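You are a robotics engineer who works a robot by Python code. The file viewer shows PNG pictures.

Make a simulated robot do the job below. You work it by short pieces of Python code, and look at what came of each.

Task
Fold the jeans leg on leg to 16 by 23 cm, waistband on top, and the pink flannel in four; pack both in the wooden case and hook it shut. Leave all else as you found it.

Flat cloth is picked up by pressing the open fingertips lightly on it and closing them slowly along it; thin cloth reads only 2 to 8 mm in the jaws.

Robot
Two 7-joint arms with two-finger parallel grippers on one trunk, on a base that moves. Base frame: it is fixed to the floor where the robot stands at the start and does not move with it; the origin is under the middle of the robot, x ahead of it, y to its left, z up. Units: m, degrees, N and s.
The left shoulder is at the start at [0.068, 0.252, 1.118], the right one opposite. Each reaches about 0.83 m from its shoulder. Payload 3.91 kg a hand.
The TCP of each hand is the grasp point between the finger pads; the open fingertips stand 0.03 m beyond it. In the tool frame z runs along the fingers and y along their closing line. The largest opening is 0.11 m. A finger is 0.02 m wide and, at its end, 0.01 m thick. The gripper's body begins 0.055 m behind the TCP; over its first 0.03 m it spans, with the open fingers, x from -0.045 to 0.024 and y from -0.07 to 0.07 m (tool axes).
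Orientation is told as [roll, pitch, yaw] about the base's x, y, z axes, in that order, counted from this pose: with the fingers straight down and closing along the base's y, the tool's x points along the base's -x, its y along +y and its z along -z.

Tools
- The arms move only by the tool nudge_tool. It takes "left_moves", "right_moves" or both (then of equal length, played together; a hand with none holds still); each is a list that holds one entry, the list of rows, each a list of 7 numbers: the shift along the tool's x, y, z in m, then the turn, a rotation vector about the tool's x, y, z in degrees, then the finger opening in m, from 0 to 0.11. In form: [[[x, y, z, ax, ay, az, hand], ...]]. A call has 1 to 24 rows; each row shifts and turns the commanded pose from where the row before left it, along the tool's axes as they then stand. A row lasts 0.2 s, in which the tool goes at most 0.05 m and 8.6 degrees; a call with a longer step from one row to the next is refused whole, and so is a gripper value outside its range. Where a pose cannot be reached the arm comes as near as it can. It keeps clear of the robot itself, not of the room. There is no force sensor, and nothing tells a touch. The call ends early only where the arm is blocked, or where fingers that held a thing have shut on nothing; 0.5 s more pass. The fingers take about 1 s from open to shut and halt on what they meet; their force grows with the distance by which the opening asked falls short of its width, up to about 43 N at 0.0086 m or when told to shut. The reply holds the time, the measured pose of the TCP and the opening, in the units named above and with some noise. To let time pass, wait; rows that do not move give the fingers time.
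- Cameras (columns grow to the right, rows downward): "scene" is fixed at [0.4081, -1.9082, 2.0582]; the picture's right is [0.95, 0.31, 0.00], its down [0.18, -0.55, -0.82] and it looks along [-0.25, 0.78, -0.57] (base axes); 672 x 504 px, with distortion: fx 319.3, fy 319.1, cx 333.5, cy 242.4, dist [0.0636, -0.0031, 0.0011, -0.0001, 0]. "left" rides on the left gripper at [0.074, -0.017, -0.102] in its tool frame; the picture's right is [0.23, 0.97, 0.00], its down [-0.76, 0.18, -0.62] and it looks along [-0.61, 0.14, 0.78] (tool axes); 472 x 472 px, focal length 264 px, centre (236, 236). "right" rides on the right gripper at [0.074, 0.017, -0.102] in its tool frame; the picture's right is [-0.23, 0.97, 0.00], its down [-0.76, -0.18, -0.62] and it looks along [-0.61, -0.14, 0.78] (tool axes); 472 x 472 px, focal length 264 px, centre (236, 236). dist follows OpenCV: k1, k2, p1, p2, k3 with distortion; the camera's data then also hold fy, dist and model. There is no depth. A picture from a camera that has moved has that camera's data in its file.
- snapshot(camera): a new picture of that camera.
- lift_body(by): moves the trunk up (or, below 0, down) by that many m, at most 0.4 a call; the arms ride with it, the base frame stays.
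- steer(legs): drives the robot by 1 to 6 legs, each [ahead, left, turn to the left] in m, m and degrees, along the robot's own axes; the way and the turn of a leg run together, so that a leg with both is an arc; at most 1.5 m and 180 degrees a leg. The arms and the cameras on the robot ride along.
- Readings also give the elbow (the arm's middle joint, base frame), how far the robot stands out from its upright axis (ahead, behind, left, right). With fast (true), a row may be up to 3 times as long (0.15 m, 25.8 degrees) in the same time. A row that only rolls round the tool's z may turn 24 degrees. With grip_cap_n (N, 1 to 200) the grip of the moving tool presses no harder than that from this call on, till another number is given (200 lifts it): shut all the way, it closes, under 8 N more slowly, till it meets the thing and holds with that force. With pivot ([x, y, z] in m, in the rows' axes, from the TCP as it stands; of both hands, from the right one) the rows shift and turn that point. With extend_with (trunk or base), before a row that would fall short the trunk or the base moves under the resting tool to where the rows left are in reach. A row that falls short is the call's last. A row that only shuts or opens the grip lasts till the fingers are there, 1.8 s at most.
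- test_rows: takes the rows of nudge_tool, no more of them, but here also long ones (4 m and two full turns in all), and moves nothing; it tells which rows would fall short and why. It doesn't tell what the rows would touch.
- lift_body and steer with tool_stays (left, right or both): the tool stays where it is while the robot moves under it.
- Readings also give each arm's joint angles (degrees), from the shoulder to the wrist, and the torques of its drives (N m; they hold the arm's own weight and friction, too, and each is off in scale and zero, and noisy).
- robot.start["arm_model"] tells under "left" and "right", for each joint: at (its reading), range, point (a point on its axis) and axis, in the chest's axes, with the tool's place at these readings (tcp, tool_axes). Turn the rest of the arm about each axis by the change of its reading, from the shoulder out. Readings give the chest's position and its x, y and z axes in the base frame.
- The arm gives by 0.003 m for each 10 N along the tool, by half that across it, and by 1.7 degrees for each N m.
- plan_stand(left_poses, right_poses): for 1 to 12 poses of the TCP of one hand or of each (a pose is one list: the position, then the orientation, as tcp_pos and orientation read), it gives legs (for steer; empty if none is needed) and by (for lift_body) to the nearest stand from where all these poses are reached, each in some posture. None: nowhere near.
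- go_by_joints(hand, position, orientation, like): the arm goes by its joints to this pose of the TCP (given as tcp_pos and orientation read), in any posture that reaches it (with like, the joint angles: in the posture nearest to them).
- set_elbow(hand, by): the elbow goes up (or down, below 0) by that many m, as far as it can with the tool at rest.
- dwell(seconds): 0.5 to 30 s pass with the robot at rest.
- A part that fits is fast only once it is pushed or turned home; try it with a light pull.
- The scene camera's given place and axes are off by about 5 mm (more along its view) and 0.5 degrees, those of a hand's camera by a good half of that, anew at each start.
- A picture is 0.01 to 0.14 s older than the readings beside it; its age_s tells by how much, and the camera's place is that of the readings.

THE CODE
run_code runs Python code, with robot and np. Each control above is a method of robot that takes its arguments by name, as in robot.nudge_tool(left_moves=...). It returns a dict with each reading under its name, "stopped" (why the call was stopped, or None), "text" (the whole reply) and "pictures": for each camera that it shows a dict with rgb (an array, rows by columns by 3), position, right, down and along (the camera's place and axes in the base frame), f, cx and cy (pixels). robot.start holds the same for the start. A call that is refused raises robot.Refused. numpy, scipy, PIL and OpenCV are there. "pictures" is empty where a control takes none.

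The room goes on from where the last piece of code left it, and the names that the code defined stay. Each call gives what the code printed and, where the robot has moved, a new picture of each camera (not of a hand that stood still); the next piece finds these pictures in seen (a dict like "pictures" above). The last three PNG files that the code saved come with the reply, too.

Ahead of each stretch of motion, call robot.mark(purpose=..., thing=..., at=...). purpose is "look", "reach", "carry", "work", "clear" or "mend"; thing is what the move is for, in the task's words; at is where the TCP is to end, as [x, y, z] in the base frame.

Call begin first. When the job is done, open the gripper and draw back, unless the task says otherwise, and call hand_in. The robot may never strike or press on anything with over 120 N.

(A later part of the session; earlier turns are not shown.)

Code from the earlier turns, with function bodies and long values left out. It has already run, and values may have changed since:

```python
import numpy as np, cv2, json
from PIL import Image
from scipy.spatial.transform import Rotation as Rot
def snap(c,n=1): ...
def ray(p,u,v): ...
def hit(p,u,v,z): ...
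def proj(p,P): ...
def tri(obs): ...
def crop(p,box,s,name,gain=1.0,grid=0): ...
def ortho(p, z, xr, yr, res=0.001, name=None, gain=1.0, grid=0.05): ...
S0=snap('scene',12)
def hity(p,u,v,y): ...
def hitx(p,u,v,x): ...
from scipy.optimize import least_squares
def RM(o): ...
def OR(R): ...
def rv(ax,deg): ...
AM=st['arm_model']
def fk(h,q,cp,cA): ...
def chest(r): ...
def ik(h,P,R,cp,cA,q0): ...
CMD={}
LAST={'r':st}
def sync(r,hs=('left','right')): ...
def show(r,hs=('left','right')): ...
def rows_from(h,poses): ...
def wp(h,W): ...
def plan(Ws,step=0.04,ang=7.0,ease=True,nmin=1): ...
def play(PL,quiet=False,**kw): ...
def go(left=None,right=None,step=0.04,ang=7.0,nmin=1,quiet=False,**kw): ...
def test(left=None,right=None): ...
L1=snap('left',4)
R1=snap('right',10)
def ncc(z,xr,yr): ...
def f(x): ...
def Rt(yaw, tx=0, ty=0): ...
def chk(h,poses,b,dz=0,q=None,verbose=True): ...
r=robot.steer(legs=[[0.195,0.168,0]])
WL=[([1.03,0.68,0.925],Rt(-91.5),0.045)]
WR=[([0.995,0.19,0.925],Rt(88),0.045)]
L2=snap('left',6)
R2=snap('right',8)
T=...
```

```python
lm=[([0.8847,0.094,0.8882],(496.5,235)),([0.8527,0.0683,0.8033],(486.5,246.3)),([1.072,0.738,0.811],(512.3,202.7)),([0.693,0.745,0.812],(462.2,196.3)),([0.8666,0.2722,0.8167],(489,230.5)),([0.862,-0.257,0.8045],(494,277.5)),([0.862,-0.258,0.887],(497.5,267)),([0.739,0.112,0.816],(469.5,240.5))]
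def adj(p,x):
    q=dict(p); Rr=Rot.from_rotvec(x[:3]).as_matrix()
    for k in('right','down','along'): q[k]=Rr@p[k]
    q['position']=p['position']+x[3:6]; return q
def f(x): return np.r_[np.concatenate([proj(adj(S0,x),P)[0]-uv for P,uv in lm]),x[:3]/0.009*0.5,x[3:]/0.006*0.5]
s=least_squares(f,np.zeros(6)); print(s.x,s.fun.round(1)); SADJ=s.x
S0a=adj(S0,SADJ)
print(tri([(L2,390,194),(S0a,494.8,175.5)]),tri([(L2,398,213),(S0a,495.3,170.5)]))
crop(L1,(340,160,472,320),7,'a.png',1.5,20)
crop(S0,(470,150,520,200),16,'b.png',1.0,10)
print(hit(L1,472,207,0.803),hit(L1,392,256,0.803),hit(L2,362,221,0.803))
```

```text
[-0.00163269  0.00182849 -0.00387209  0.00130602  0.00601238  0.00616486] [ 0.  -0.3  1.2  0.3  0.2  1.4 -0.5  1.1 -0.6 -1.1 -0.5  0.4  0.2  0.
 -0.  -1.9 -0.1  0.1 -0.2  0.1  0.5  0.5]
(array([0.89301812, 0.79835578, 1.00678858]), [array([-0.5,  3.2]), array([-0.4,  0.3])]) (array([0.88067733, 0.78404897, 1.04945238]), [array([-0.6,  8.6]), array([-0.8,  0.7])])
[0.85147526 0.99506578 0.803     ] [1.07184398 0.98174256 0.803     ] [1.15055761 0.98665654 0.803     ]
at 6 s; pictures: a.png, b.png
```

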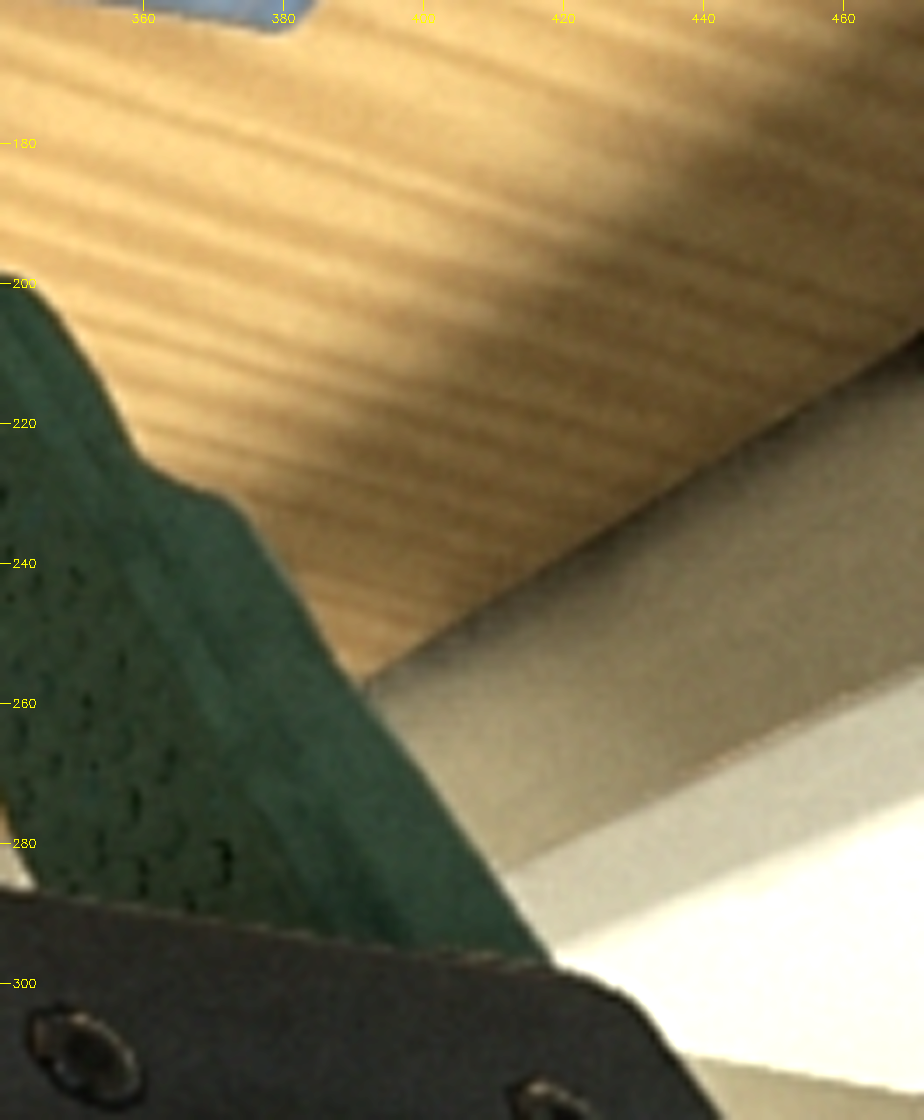

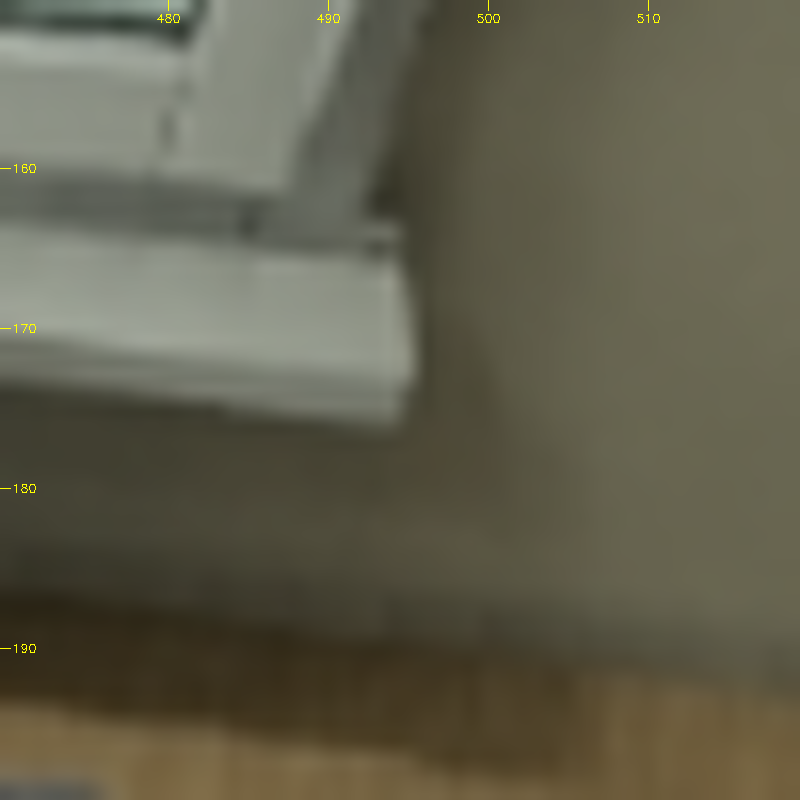

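```python
def line_pt(pa,a1,a2,pb,b):
    n=np.cross(ray(pa,*a1),ray(pa,*a2)); d=ray(pb,*b); t=n@(pa['position']-pb['position'])/(n@d); return pb['position']+t*d
print(line_pt(L1,(412,284),(472,256),L2,(390,194)),line_pt(L1,(412,284),(472,256),L2,(472,120)))
print(line_pt(L1,(419,294),(472,273.5),L2,(398,213)),line_pt(L1,(419,294),(472,273.5),L2,(472,160)))
print('frame foot',hit(L1,438,311,1.03),hit(L1,472,315.5,1.03),hit(S0a,485,165,1.03),hit(S0a,494,164,1.03),hit(S0a,495.5,173,1.03))
S2=snap('scene',8); crop(S2,(380,80,520,260),6,'a.png',1.1,10)
print('handle',[hity(S0a,431,112,y).round(3) for y in (0.88,0.92)],[hity(S0a,430,121,y).round(3) for y in (0.88,0.92)])
print(robot.snapshot(camera='left')['text'])
```

```text
[0.89580391 0.80343907 0.99867107] [0.81019348 0.80450023 1.00048788]
[0.90877124 0.82000128 1.00922945] [0.8346748  0.82770296 1.00925448]
frame foot [0.89061842 0.85831235 1.03      ] [0.88669065 0.9198604  1.03      ] [0.82657165 0.95439243 1.03      ] [0.8977179  0.99710294 1.03      ] [0.89436204 0.79852672 1.03      ]
handle [array([0.326, 0.88 , 1.436]), array([0.325, 0.92 , 1.427])] [array([0.33 , 0.88 , 1.369]), array([0.329, 0.92 , 1.359])]
taken
at 6 s; pictures: a.png
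```

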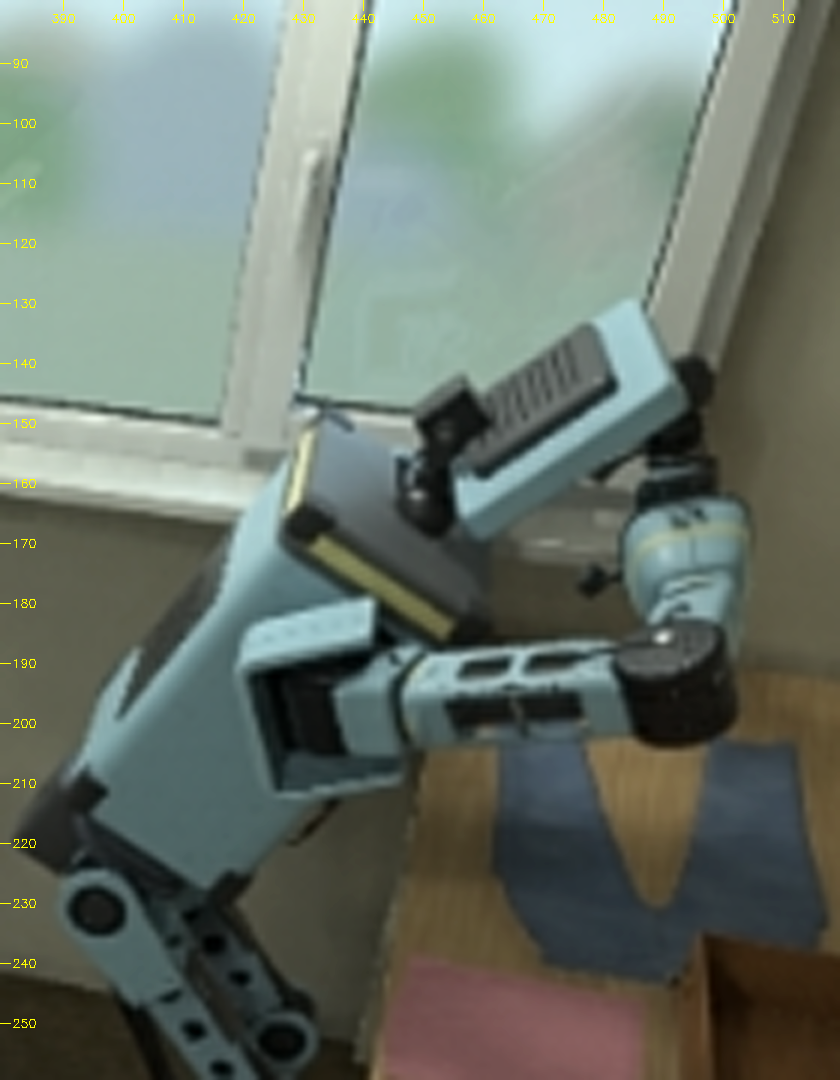

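```python
def ike(h,P,R,cp,cA,q0,ez):
    rg=np.array(AM[h]['range'])
    def f(q):
        p,T,pts=fk(h,q,cp,cA); return np.r_[(p-P)*1000,Rot.from_matrix(T@R.T).as_rotvec()*200,(pts[3][2]-ez)*30,(q-q0)*0.001]
    s=least_squares(f,np.clip(q0,rg[:,0]+3,rg[:,1]-3),bounds=(rg[:,0]+2,rg[:,1]-2)); return s.x,np.linalg.norm(s.fun[:6]),fk(h,s.x,cp,cA)[2][3]
cp,cA=chest(LAST['r']); q0=np.array(LAST['r']['left_joint angles'])
for ez in (1.15,1.20,1.25):
    q,e,el=ike('left',np.array([1.03,0.65,0.925]),Rt(-91.5),cp,cA,q0,ez); print(ez,q.round(0),round(e,1),el.round(3))
    q=chk('left',[([1.035,0.65,0.835],Rt(-91.5)),([0.98,0.65,0.92],Rt(-91.5,8)),([0.92,0.65,0.96],Rt(-91.5,15))],(0.394,0.309),q=q)
    q=chk('left',[([0.80,0.65,0.96],Rt(-91.5,15)),([0.78,0.65,0.90],Rt(-91.5,25)),([0.71,0.65,0.85],Rt(-91.5,35))],(0.274,0.309),q=q)
```

```text
1.15 [ 126.   39. -107.   64.  101.  -82.  -68.] 0.0 [0.739 0.746 1.15 ]
left [1.03 0.65 0.84] e0.0 [ 118.   36. -108.   60.   99.  -74.  -69.] [0.75 0.73 1.11]
left [0.98 0.65 0.92] e0.0 [ 129.   52. -107.   89.   92.  -75.  -54.] [0.69 0.81 1.15]
left [0.92 0.65 0.96] e0.0 [ 134.   64. -105.  110.   85.  -76.  -45.] [0.63 0.85 1.16]
left [0.8  0.65 0.96] e0.0 [ 134.   64. -105.  110.   85.  -76.  -45.] [0.51 0.85 1.16]
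left [0.78 0.65 0.9 ] e0.0 [ 127.   70. -109.  121.   66.  -64.  -34.] [0.48 0.86 1.13]
left [0.71 0.65 0.85] e0.0 [ 117.   80. -114.  136.   36.  -58.  -18.] [0.43 0.88 1.1 ]
1.2 [ 138.   33. -133.   64.  120.  -71.  -72.] 0.0 [0.743 0.724 1.2  ]
left [1.03 0.65 0.84] e0.0 [ 128.   31. -133.   60.  119.  -63.  -73.] [0.76 0.71 1.15]
left [0.98 0.65 0.92] e0.0 [ 147.   44. -137.   89.  108.  -59.  -57.] [0.7  0.78 1.22]
left [0.92 0.65 0.96] e0.0 [ 160.   55. -140.  110.   96.  -60.  -45.] [0.63 0.82 1.24]
left [0.8  0.65 0.96] e0.0 [ 160.   55. -140.  110.   96.  -60.  -45.] [0.51 0.82 1.24]
left [0.78 0.65 0.9 ] e0.0 [ 154.   62. -142.  121.   69.  -51.  -28.] [0.5  0.85 1.2 ]
left [0.71 0.65 0.85] e0.0 [ 144.   76. -144.  136.   34.  -54.  -10.] [0.44 0.88 1.14]
1.25 [ 143.   29. -145.   64.  131.  -66.  -76.] 0.0 [0.746 0.705 1.222]
left [1.03 0.65 0.84] e0.0 [ 132.   27. -145.   60.  130.  -59.  -77.] [0.77 0.7  1.17]
left [0.98 0.65 0.92] e0.0 [ 151.   40. -145.   89.  114.  -54.  -60.] [0.7  0.76 1.24]
left [0.92 0.65 0.96] e0.0 [ 163.   53. -145.  110.   98.  -56.  -45.] [0.63 0.81 1.25]
left [0.8  0.65 0.96] e0.0 [ 163.   53. -145.  110.   98.  -56.  -45.] [0.51 0.82 1.25]
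left [0.78 0.65 0.9 ] e0.0 [ 156.   61. -145.  121.   70.  -50.  -27.] [0.5  0.84 1.21]
left [0.71 0.65 0.85] e0.0 [ 145.   75. -145.  136.   34.  -54.  -10.] [0.44 0.88 1.14]
at 6 s; pictures: none, as the robot has not moved
```

```python
for by in (0.23,):
  for ez in (None,1.16):
    b=(0.40,by); cp=np.array([b[0]+0.0525,by,1.1285])
    q=q0 if ez is None else ike('left',np.array([1.03,0.65,0.925]),Rt(-91.5),cp,cA,q0,ez)[0]
    q=chk('left',[([0.93,0.6,1.02],Rt(-45,9)),([1.03,0.65,0.925],Rt(-91.5)),([1.035,0.65,0.835],Rt(-91.5)),([0.98,0.65,0.92],Rt(-91.5,8)),([0.95,0.65,0.95],Rt(-91.5,12))],b,q=q)
    q=chk('left',[([0.82,0.65,0.95],Rt(-91.5,12)),([0.78,0.65,0.90],Rt(-91.5,25)),([0.71,0.65,0.85],Rt(-91.5,35))],(0.27,by),q=q)
  q=chk('right',[([0.9,0.2,1.0],Rt(45,10)),([1.0,0.19,0.835],Rt(88)),([0.94,0.19,0.92],Rt(88,12))],b)
  q=chk('right',[([0.81,0.19,0.92],Rt(88,12)),([0.78,0.19,0.89],Rt(88,25)),([0.73,0.19,0.85],Rt(88,35))],(0.27,by),q=q)
```

```text
left [0.93 0.6  1.02] e0.0 [117.  62. -73. 101.  87. -99.  -7.] [0.65 0.76 1.12]
left [1.03 0.65 0.92] e0.0 [113.  45. -80.  60.  83. -94. -77.] [0.73 0.7  1.1 ]
left [1.03 0.65 0.84] e0.0 [105.  42. -81.  54.  82. -84. -80.] [0.73 0.68 1.06]
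left [0.98 0.65 0.92] e0.0 [108.  59. -77.  85.  81. -86. -66.] [0.66 0.75 1.09]
left [0.95 0.65 0.95] e0.0 [110.  66. -76.  96.  81. -86. -62.] [0.63 0.77 1.1 ]
left [0.82 0.65 0.95] e0.0 [110.  66. -76.  96.  81. -86. -62.] [0.5  0.77 1.1 ]
left [0.78 0.65 0.9 ] e0.0 [101.  79. -79. 114.  69. -66. -52.] [0.43 0.8  1.1 ]
left [0.71 0.65 0.85] e0.0 [ 93.  91. -88. 129.  45. -48. -35.] [0.36 0.82 1.11]
left [0.93 0.6  1.02] e0.0 [ 148.   61. -113.  101.   98.  -83.   -8.] [0.64 0.76 1.2 ]
left [1.03 0.65 0.92] e0.0 [ 128.   44. -110.   60.  103.  -82.  -78.] [0.73 0.69 1.15]
left [1.03 0.65 0.84] e0.0 [ 118.   41. -111.   54.  103.  -73.  -80.] [0.74 0.68 1.11]
left [0.98 0.65 0.92] e0.0 [ 130.   59. -110.   85.   94.  -74.  -66.] [0.67 0.75 1.15]
left [0.95 0.65 0.95] e0.0 [ 135.   66. -109.   96.   90.  -75.  -61.] [0.63 0.77 1.16]
left [0.82 0.65 0.95] e0.0 [ 135.   66. -109.   96.   90.  -75.  -61.] [0.5  0.77 1.16]
left [0.78 0.65 0.9 ] e0.0 [ 130.   78. -111.  114.   72.  -60.  -50.] [0.44 0.8  1.13]
left [0.71 0.65 0.85] e0.0 [ 124.   91. -118.  129.   45.  -48.  -36.] [0.36 0.82 1.11]
right [0.9 0.2 1. ] e0.0 [128.  18. -89.  99.  89. -90.  36.] [ 0.79 -0.1   1.17]
right [1.   0.19 0.84] e0.0 [111.   8. -96.  62.  87. -81. -33.] [ 0.8  -0.04  1.08]
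right [0.94 0.19 0.92] e0.0 [120.  19. -94.  94.  79. -83. -11.] [ 0.8  -0.1   1.12]
right [0.81 0.19 0.92] e0.0 [120.  19. -94.  94.  79. -83. -11.] [ 0.67 -0.1   1.12]
right [0.78 0.19 0.89] e0.0 [117.  21. -98. 109.  61. -82.   4.] [ 0.66 -0.11  1.11]
right [0.73 0.19 0.85] e0.0 [ 112.   20. -105.  121.   42.  -88.   19.] [ 0.66 -0.11  1.07]
at 6 s; pictures: none, as the robot has not moved
```

```python
robot.mark(purpose='reach',thing='jeans, far leg and far hip',at=[1.03,0.65,0.90])
r=robot.steer(legs=[[0.006,-0.08,0]]); sync(r); show(r)
WL=[([1.03,0.65,0.90],Rt(-92),0.045)]; WR=[([0.987,0.195,0.90],Rt(88),0.045)]
test(WL,WR)
r=go(WL,WR)
L3=snap('left',4); R3=snap('right',4)
```

```text
left [0.8413, 0.5562, 1.1202] [-0.2, -17.9, 0.3] w 0.1101 err mm [0. 0. 0.] q [126.5, 67.0, -64.2, 120.3, 95.4, -106.3, 53.4] elb [0.6202, 0.7739, 1.1542] tq [7.67, -1.55, 5.2, -2.15, -0.21, 0.33, 0.28]
right [0.8222, 0.1563, 1.12] [0.1, -17.9, 0.2] w 0.1101 err mm [0. 0. 0.] q [140.3, 26.3, -79.5, 116.0, 98.8, -99.4, 90.7] elb [0.757, -0.146, 1.241] tq [15.48, -0.25, 7.31, -4.78, -0.51, -0.26, 0.03]
t 8.1 stopped None base [0.4043, 0.2217, 0.3] chest [0.452, 0.2253, 1.1285]
every row is in reach
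left [1.0298, 0.6505, 0.8997] [-0.2, -0.1, -92.1] w 0.0438 err mm [-0.2  0.5 -0.3] q [109.2, 44.4, -77.9, 58.2, 81.6, -91.6, -79.2] elb [0.7241, 0.69, 1.0859] tq [14.06, 0.97, 4.93, 2.6, -0.05, 0.13, 0.3]
right [0.9875, 0.1948, 0.9001] [0.2, 0.2, 87.9] w 0.0444 err mm [ 0.5 -0.2  0.1] q [115.5, 9.6, -91.1, 68.0, 88.2, -87.8, -29.3] elb [0.803, -0.051, 1.1043] tq [21.42, -0.6, 7.28, -1.3, -0.26, -0.25, 0.12]
t 11.7 stopped None base [0.4043, 0.2215, 0.3] chest [0.4516, 0.2258, 1.1301]
at 12 s; pictures: scene, right, left
```

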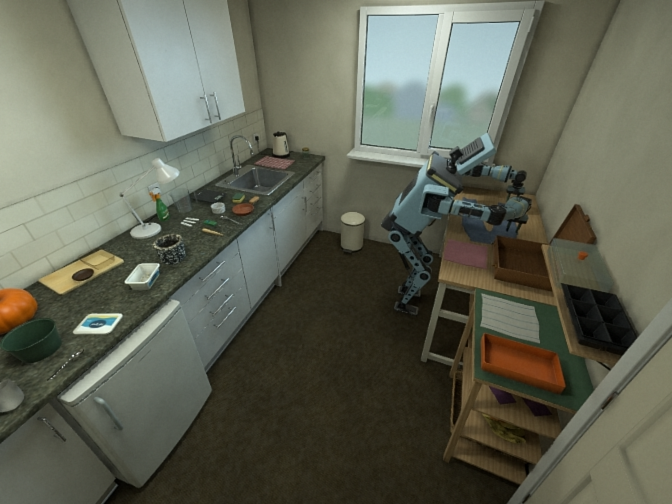

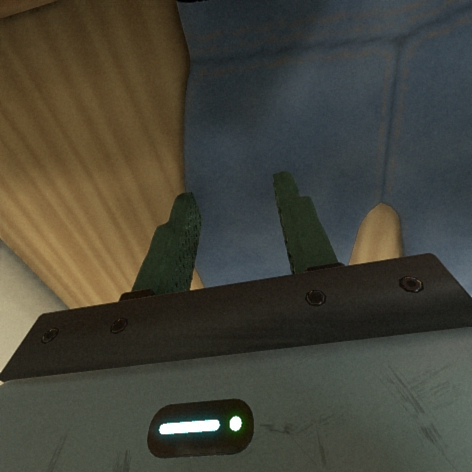

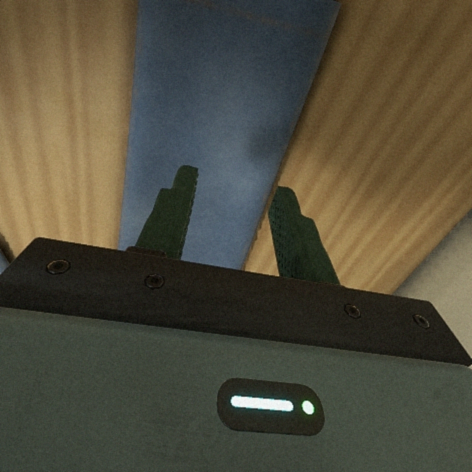

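```python
def tips(P,R,w):
    out=[]
    for s in(-1,1):
        out.append([P+R@np.array([x,s*y,0.03]) for x,y in[(-.01,w/2),(.01,w/2),(.01,w/2+.01),(-.01,w/2+.01)]])
    return out
def overlay(p,name,polys,box=(0,0,472,320),s=2.5,gain=1.6,pts=()):
    x0,y0,x1,y1=box
    b=np.clip(cv2.resize(p['rgb'][y0:y1,x0:x1],None,fx=s,fy=s,interpolation=cv2.INTER_CUBIC).astype(float)*gain,0,255).astype(np.uint8).copy()
    for poly in polys:
        uv=(proj(p,poly)-[x0,y0]+.5)*s; cv2.polylines(b,[uv.round().astype(np.int32)],True,(255,0,0),1)
    for P in pts:
        uv=(proj(p,P)[0]-[x0,y0]+.5)*s; cv2.circle(b,tuple(int(a) for a in uv),3,(255,0,255),1)
    for u in range((x0//20+1)*20,x1,20):
        X=int((u-x0+.5)*s); cv2.line(b,(X,0),(X,8),(255,255,0),1); cv2.putText(b,str(u),(X-12,20),0,0.4,(255,255,0),1)
    for v in range((y0//20+1)*20,y1,20):
        Y=int((v-y0+.5)*s); cv2.line(b,(0,Y),(8,Y),(255,255,0),1); cv2.putText(b,str(v),(10,Y+4),0,0.4,(255,255,0),1)
    Image.fromarray(b).save(name)
for h,p,n in(('left',L3,'a.png'),('right',R3,'b.png')):
    P,R,w=CMD[h]; overlay(p,n,tips(P,R,w)+tips(np.r_[P[:2],0.84],R,w),pts=[[0.8666,0.2722,0.8167],[0.8644,0.1572,0.8174]])
print(tri([(R2,257,53),(R3,383,202)]),tri([(R2,171,74.5),(R3,402,39)]))
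```

```text
(array([0.87325648, 0.27515327, 0.80335608]), [array([-1.5, -1. ]), array([-1.5,  2.4])]) (array([0.87103229, 0.15604988, 0.8048363 ]), [array([-1.5, -0.3]), array([-1.9,  3.9])])
at 12 s; pictures: a.png, b.png
```

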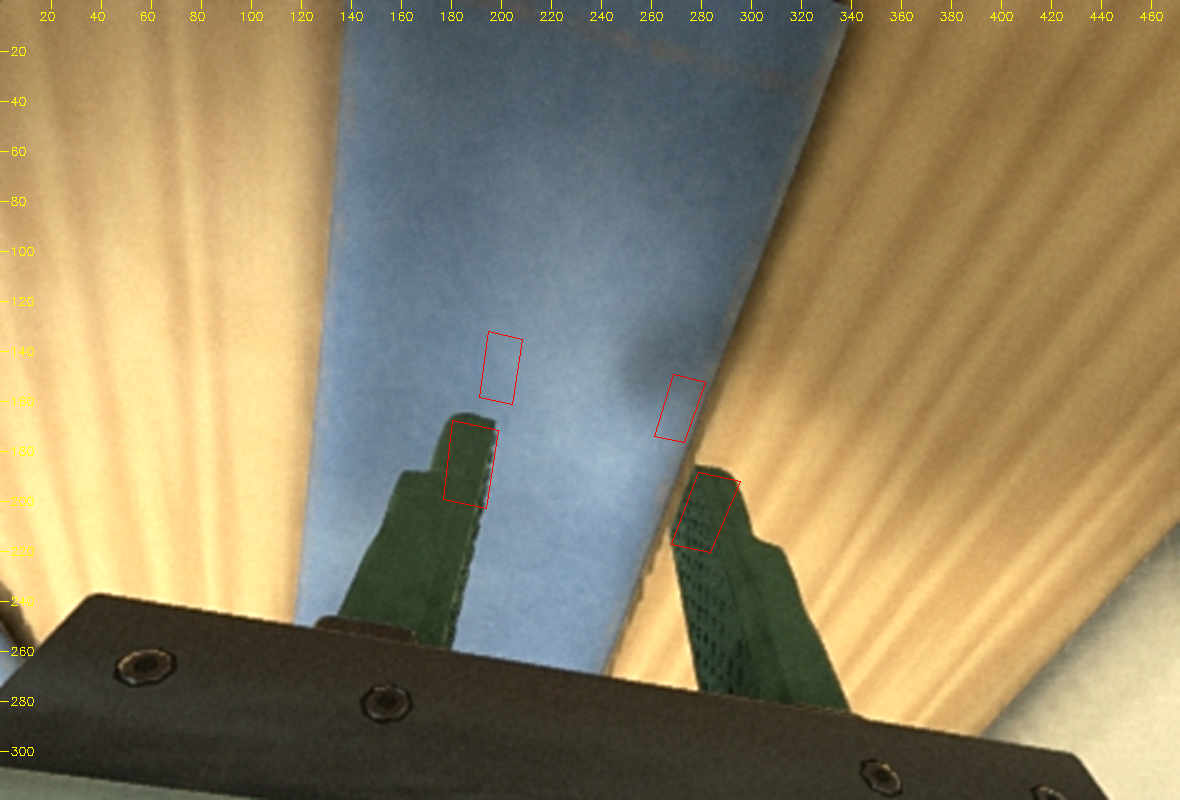

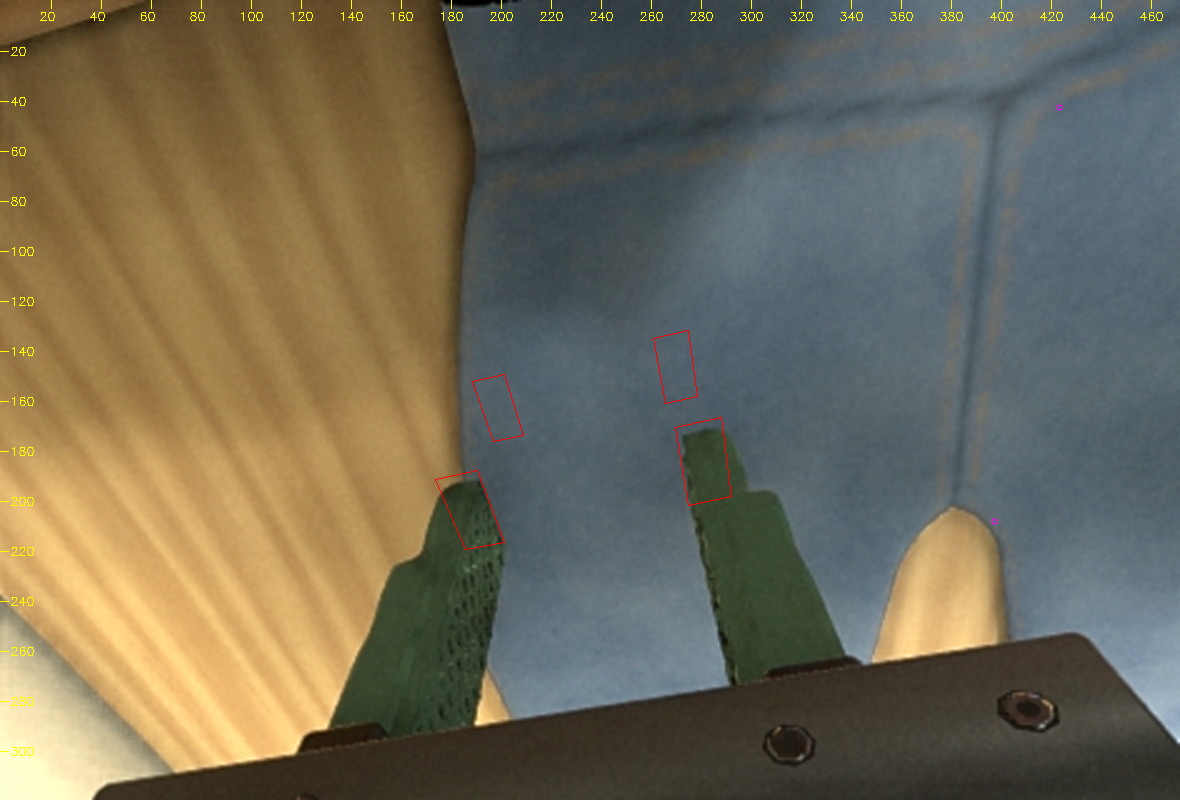

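```python
def jac(h,r):
    cp,cA=chest(r); q=np.array(r[h+'_joint angles']); P,T,_=fk(h,q,cp,cA); J=np.zeros((6,7))
    for i in range(7):
        d=np.zeros(7); d[i]=0.05; P2,T2,_=fk(h,q+d,cp,cA); J[:3,i]=(P2-P)/np.radians(.05); J[3:,i]=Rot.from_matrix(T2@T.T).as_rotvec()/np.radians(.05)
    return J
def force(h,r,r0):
    J=jac(h,r)[:3]; dt=np.array(r[h+'_joint torques'])-np.array(r0[h+'_joint torques'])
    return -np.linalg.lstsq(J.T,dt,rcond=None)[0]   # force on the tool
r=go([([1.029,0.65,0.85],)],[([0.989,0.195,0.85],)],step=0.02)
ra=r
for z in (0.846,0.842,0.839):
    r=go([([1.029,0.65,z],)],[([0.989,0.195,z],)],quiet=True)
    print(z,[(h,round((r[h+'_tcp_pos'][2]-z)*1000,1),force(h,r,ra).round(1)) for h in('left','right')])
```

```text
left [1.0293, 0.6505, 0.85] [-0.1, 0.0, -92.0] w 0.0438 err mm [0.3 0.5 0. ] q [104.5, 43.6, -77.8, 56.7, 80.3, -86.9, -79.8] elb [0.7241, 0.6859, 1.0621] tq [14.07, 1.71, 5.09, 2.79, -0.05, 0.26, 0.28]
right [0.9893, 0.1948, 0.8506] [0.1, 0.2, 87.9] w 0.0444 err mm [ 0.3 -0.2  0.6] q [112.1, 8.7, -94.0, 65.8, 86.3, -83.2, -30.2] elb [0.8019, -0.046, 1.0801] tq [20.76, -0.87, 7.59, -1.39, -0.21, -0.23, 0.07]
t 13.0 stopped None base [0.4043, 0.2215, 0.3] chest [0.452, 0.2259, 1.1283]
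0.846 [('left', -0.4, array([-1.3, -0.2,  0. ])), ('right', -0.1, array([-1.2, -1.2,  0.2]))]
0.842 [('left', -0.4, array([-1. , -0.2,  0.2])), ('right', -0.1, array([-0.8, -1.1, -0. ]))]
0.839 [('left', -0.5, array([-1.9, -1.5,  1.1])), ('right', 0.1, array([-1.7, -1.7,  1.4]))]
at 14 s; pictures: scene, right, left
```

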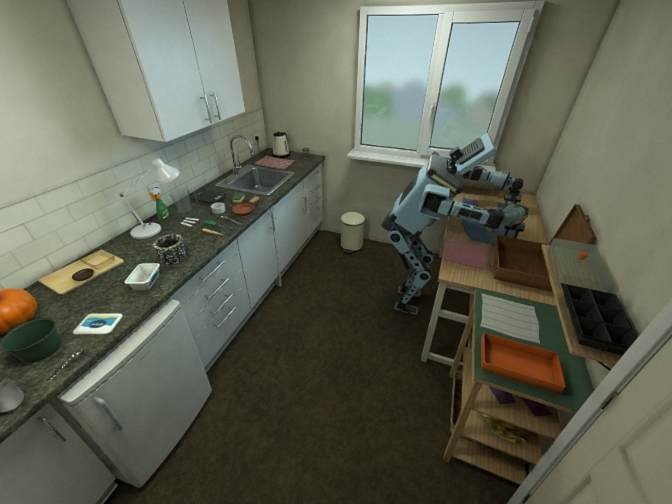

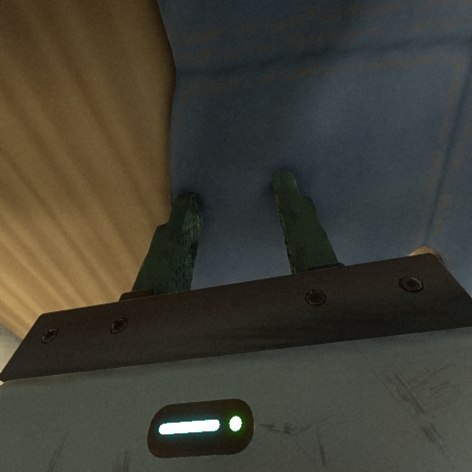

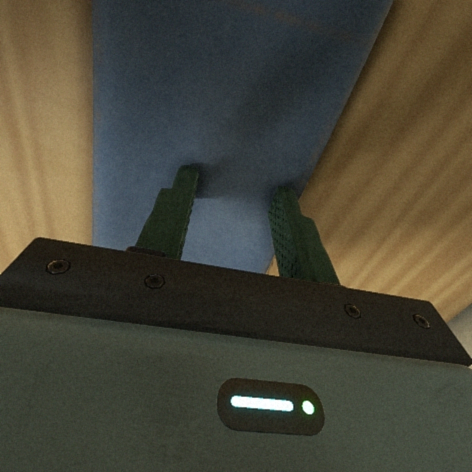

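```python
def press(hs,ref,zmin,dz=0.0025,F=4.0):
    act=list(hs); r=None
    while act:
        W={h:[(CMD[h][0]-[0,0,dz],)] for h in act}
        r=go(quiet=True,**W)
        for h in list(act):
            f=force(h,r,ref); e=(r[h+'_tcp_pos'][2]-CMD[h][0][2])*1000
            print(h,round(CMD[h][0][2],4),'err %.1f'%e,f.round(1))
            if f[2]>F or e>1.8 or CMD[h][0][2]-dz<zmin: act.remove(h)
    return r
r=press(('left','right'),ra,0.822,0.003)
show(r)
```

```text
left 0.836 err 1.4 [-0.5 -0.8  2.9]
right 0.836 err 0.2 [-0.  -0.3 -0.2]
left 0.833 err 4.0 [-3.1 -0.9  6.9]
right 0.833 err 1.7 [1.  0.3 2.5]
right 0.83 err 4.3 [-1.4 -2.3  8.8]
left [1.0292, 0.6504, 0.837] [0.1, 0.0, -91.9] w 0.0438 err mm [0.2 0.4 4. ] q [104.2, 43.2, -80.0, 55.6, 81.4, -84.4, -80.1] elb [0.725, 0.684, 1.0601] tq [10.96, 0.77, 3.51, 1.28, -0.01, 0.32, 0.22]
right [0.9894, 0.1944, 0.8343] [-0.3, 0.0, 87.9] w 0.0444 err mm [ 0.4 -0.6  4.3] q [110.3, 8.4, -94.4, 64.9, 84.9, -81.5, -30.5] elb [0.8001, -0.0441, 1.071] tq [16.67, -1.96, 5.49, -1.96, -0.23, -0.27, 0.03]
t 16.2 stopped None base [0.4043, 0.2215, 0.3] chest [0.4507, 0.2253, 1.1288]
at 16 s; pictures: scene, right
```

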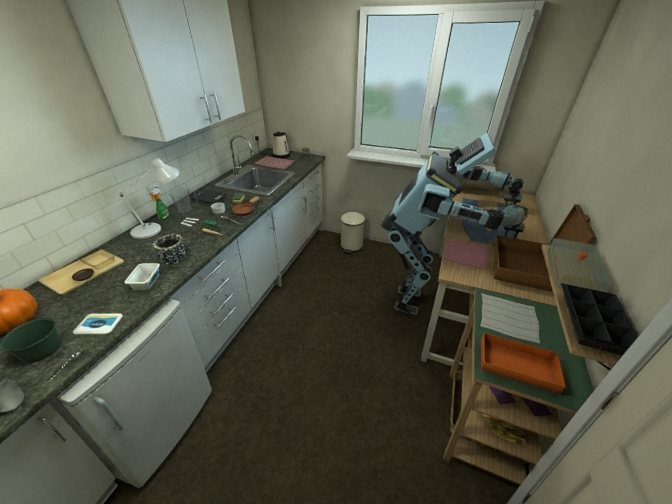

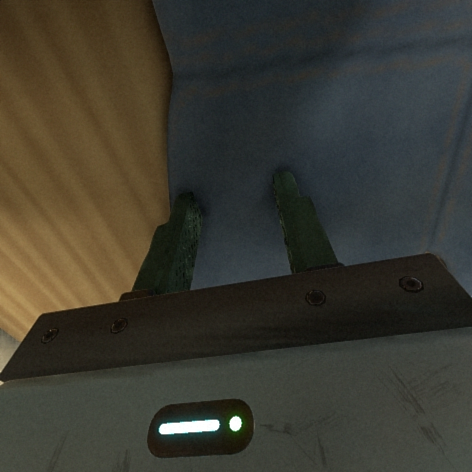

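```python
def grip(hs,w,n,**kw):
    PL={h:[(CMD[h][0].copy(),CMD[h][1],CMD[h][2]+(w-CMD[h][2])*(i+1)/n) for i in range(n)] for h in hs}
    return play(PL,**kw)
robot.mark(purpose='work',thing='pinch the jeans at far leg and hip',at=[1.029,0.65,0.836])
r=grip(('left','right'),0.0,8)
L4=snap('left',3); R4=snap('right',3)
crop(L4,(100,60,380,300),4,'a.png',2.0); crop(R4,(100,60,380,300),4,'b.png',2.0)
```

```text
left [1.0291, 0.65, 0.8372] [0.2, -0.3, -91.9] w 0.0075 err mm [0.1 0.  4.2] q [104.1, 43.3, -79.8, 55.7, 81.5, -84.3, -80.1] elb [0.724, 0.6852, 1.06] tq [11.51, 2.01, 3.51, 0.81, -0.34, 0.14, 0.25]
right [0.9892, 0.1954, 0.8345] [-0.2, -0.3, 88.0] w 0.009 err mm [0.2 0.4 4.5] q [110.2, 8.5, -94.1, 65.0, 84.9, -81.5, -30.7] elb [0.8, -0.0451, 1.0702] tq [17.87, -0.31, 4.94, -2.39, -0.57, -0.48, 0.06]
t 24.2 stopped None base [0.4043, 0.2215, 0.3] chest [0.4508, 0.2253, 1.1288]
at 24 s; pictures: scene, right, left, a.png, b.png
```

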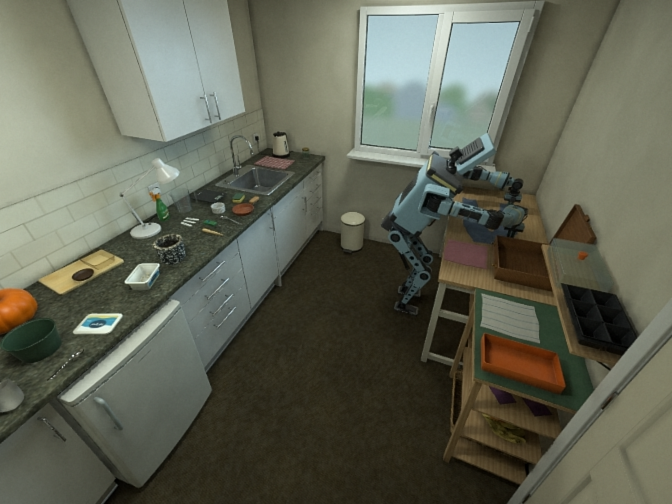

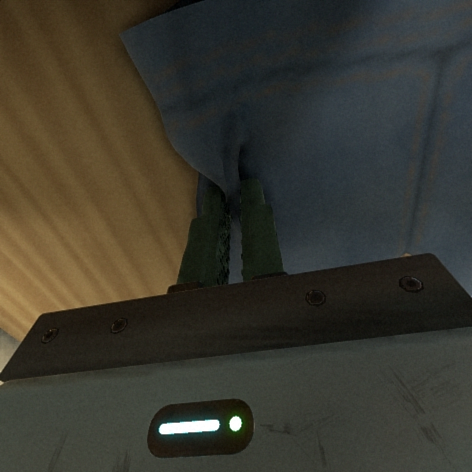

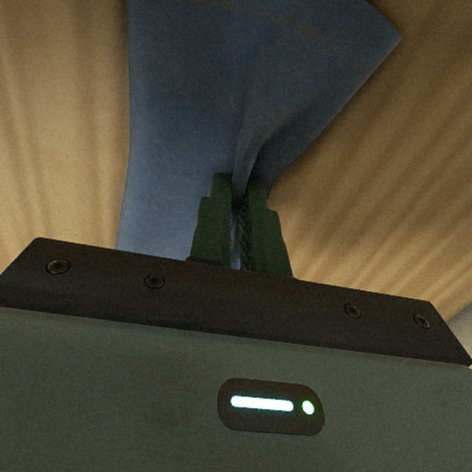

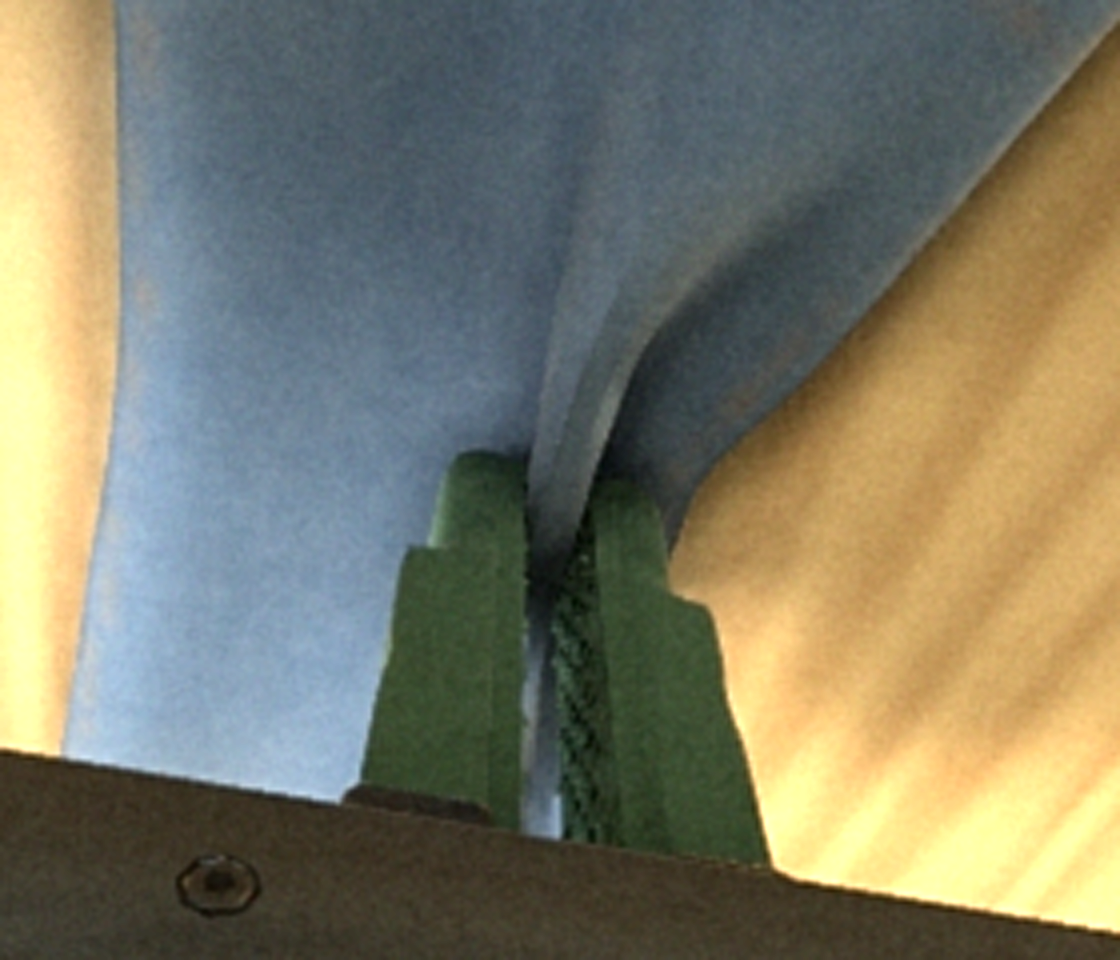

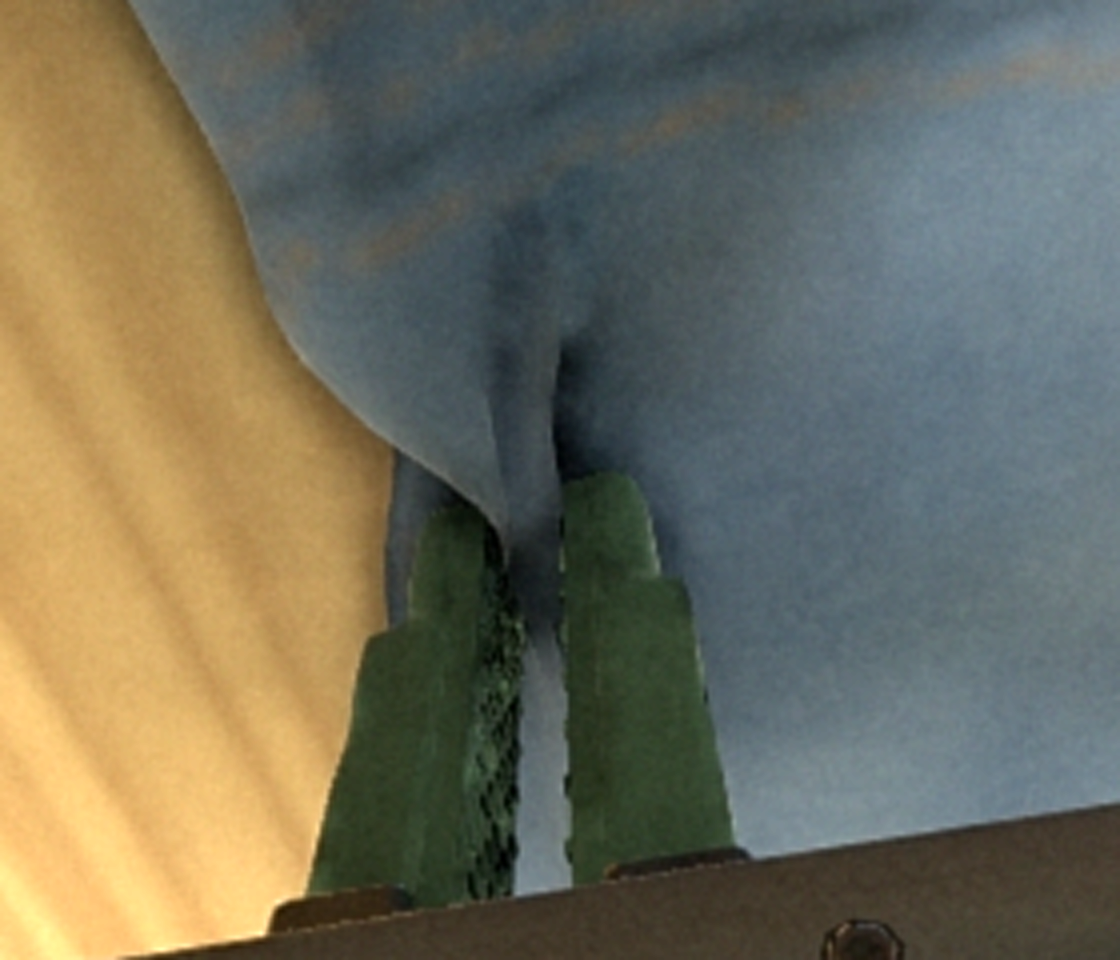

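```python
ZT=0.802
def F(x,y,h,R,w=None):  # fingertip at (x,y,table+h)
    return (np.array([x,y,ZT+h])-0.03*R[:,2],R,w)
robot.mark(purpose='work',thing='fold the jeans leg on leg',at=[0.73,0.65,0.85])
WL=[F(1.02,0.65,0.028,Rt(-92,2)),F(0.992,0.65,0.068,Rt(-92,7)),F(0.95,0.65,0.10,Rt(-92,13))]
WR=[F(0.982,0.195,0.022,Rt(88,2)),F(0.963,0.195,0.051,Rt(88,7)),F(0.93,0.195,0.078,Rt(88,13))]
r=go(WL,WR,step=0.02)
S=snap('scene',6); crop(S,(420,140,560,280),7,'a.png',1.4)
```

```text
left [0.9433, 0.6499, 0.9314] [12.8, 0.7, -91.8] w 0.0072 err mm [ 0.  -0.1  0.2] q [105.4, 67.6, -73.7, 98.3, 79.2, -83.8, -62.2] elb [0.6201, 0.7748, 1.092] tq [10.59, 1.96, 6.75, 0.58, -0.21, 0.17, 0.21]
right [0.9244, 0.1947, 0.909] [-13.0, -0.3, 87.9] w 0.0087 err mm [ 1.1 -0.3 -0.2] q [118.6, 18.1, -94.5, 97.5, 76.7, -83.5, -7.0] elb [0.7961, -0.1, 1.1179] tq [18.8, 0.16, 8.5, -1.79, -0.57, -0.45, 0.11]
t 26.3 stopped None base [0.4043, 0.2215, 0.3] chest [0.4524, 0.2257, 1.128]
at 28 s; pictures: scene, right, left, a.png
```

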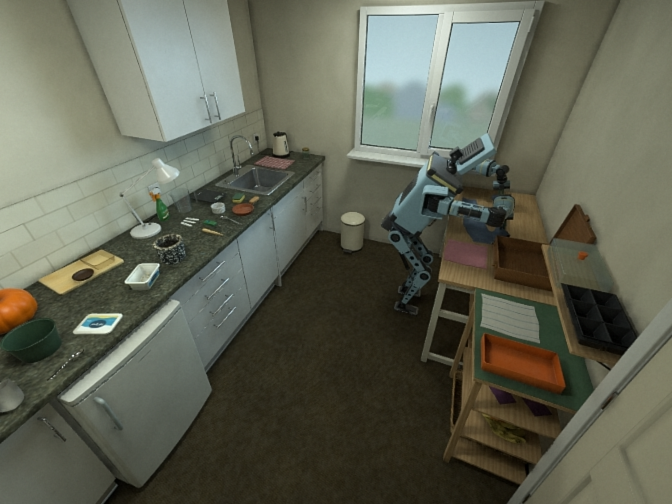

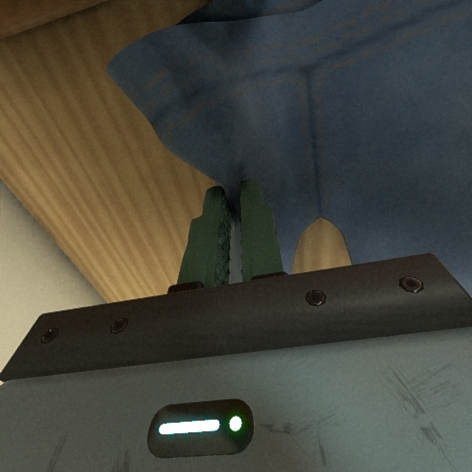

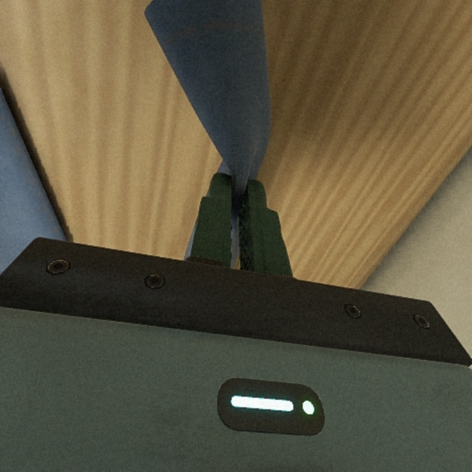

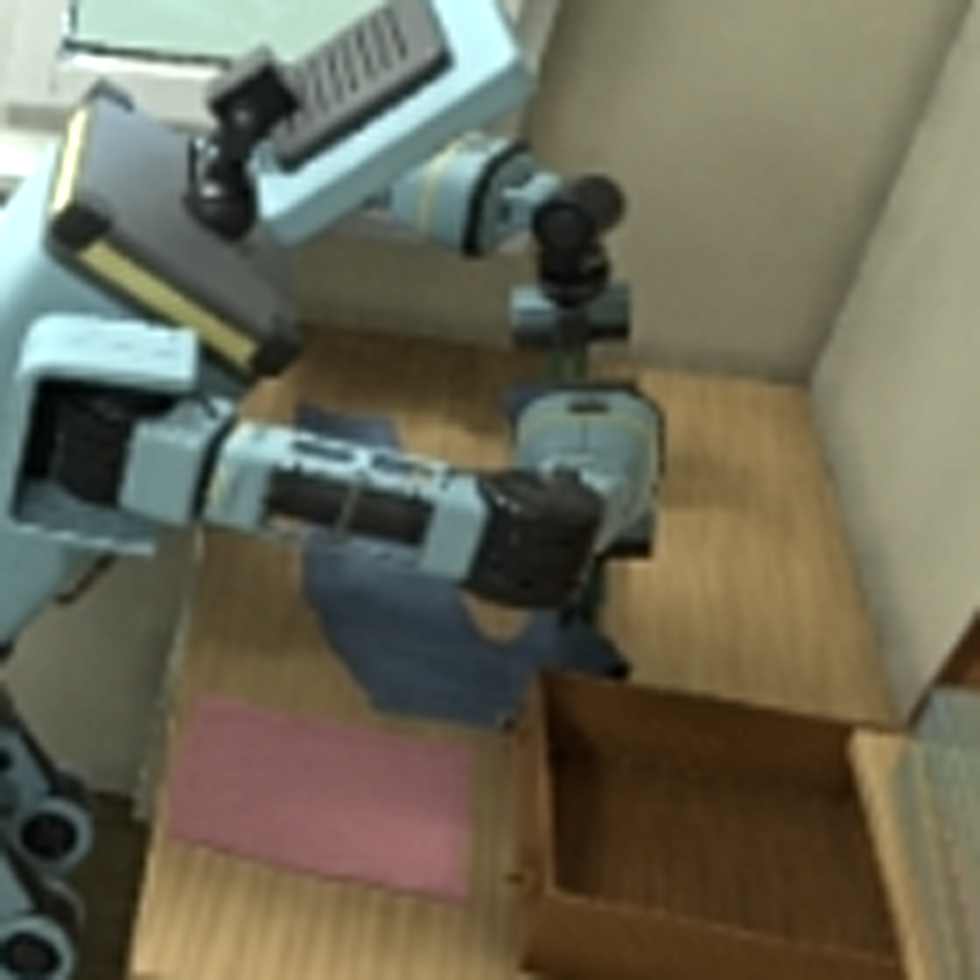

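```python
r=robot.set_elbow(hand='left',by=0.06); show(r)
r=robot.steer(legs=[[-0.115,0,0]]); sync(r); show(r)
S=snap('scene',6); crop(S,(420,140,560,280),7,'a.png',1.4)
```

```text
left [0.9434, 0.6501, 0.9314] [13.0, 0.8, -91.7] w 0.0072 err mm [0.1 0.1 0.2] q [136.6, 66.7, -114.2, 98.3, 89.0, -70.8, -60.6] elb [0.6212, 0.7731, 1.157] tq [9.94, -3.19, 7.06, -1.27, -0.29, 0.21, 0.24]
right [0.9239, 0.195, 0.9092] [-13.1, -0.4, 87.9] w 0.0087 err mm [ 0.6  0.  -0. ] q [118.9, 18.0, -95.0, 97.6, 77.0, -83.0, -6.9] elb [0.796, -0.0999, 1.1199] tq [18.27, -0.34, 7.96, -1.94, -0.44, -0.42, 0.08]
t 29.2 stopped None base [0.4043, 0.2215, 0.3] chest [0.452, 0.2257, 1.1285]
left [0.829, 0.6492, 0.9315] [13.0, 0.3, -91.8] w 0.0072 err mm [0. 0. 0.] q [136.4, 66.9, -113.9, 98.1, 89.4, -70.6, -61.0] elb [0.507, 0.7731, 1.1561] tq [9.97, -2.67, 6.72, -0.89, -0.33, 0.35, 0.27]
right [0.8086, 0.1934, 0.9098] [-13.1, -0.4, 87.8] w 0.0087 err mm [0. 0. 0.] q [118.9, 18.1, -95.0, 97.6, 77.0, -83.0, -6.9] elb [0.681, -0.102, 1.1201] tq [18.2, -0.61, 8.19, -2.46, -0.51, -0.48, 0.12]
t 31.1 stopped None base [0.2901, 0.2226, -0.1] chest [0.3368, 0.2254, 1.1287]
at 33 s; pictures: scene, right, left, a.png
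```

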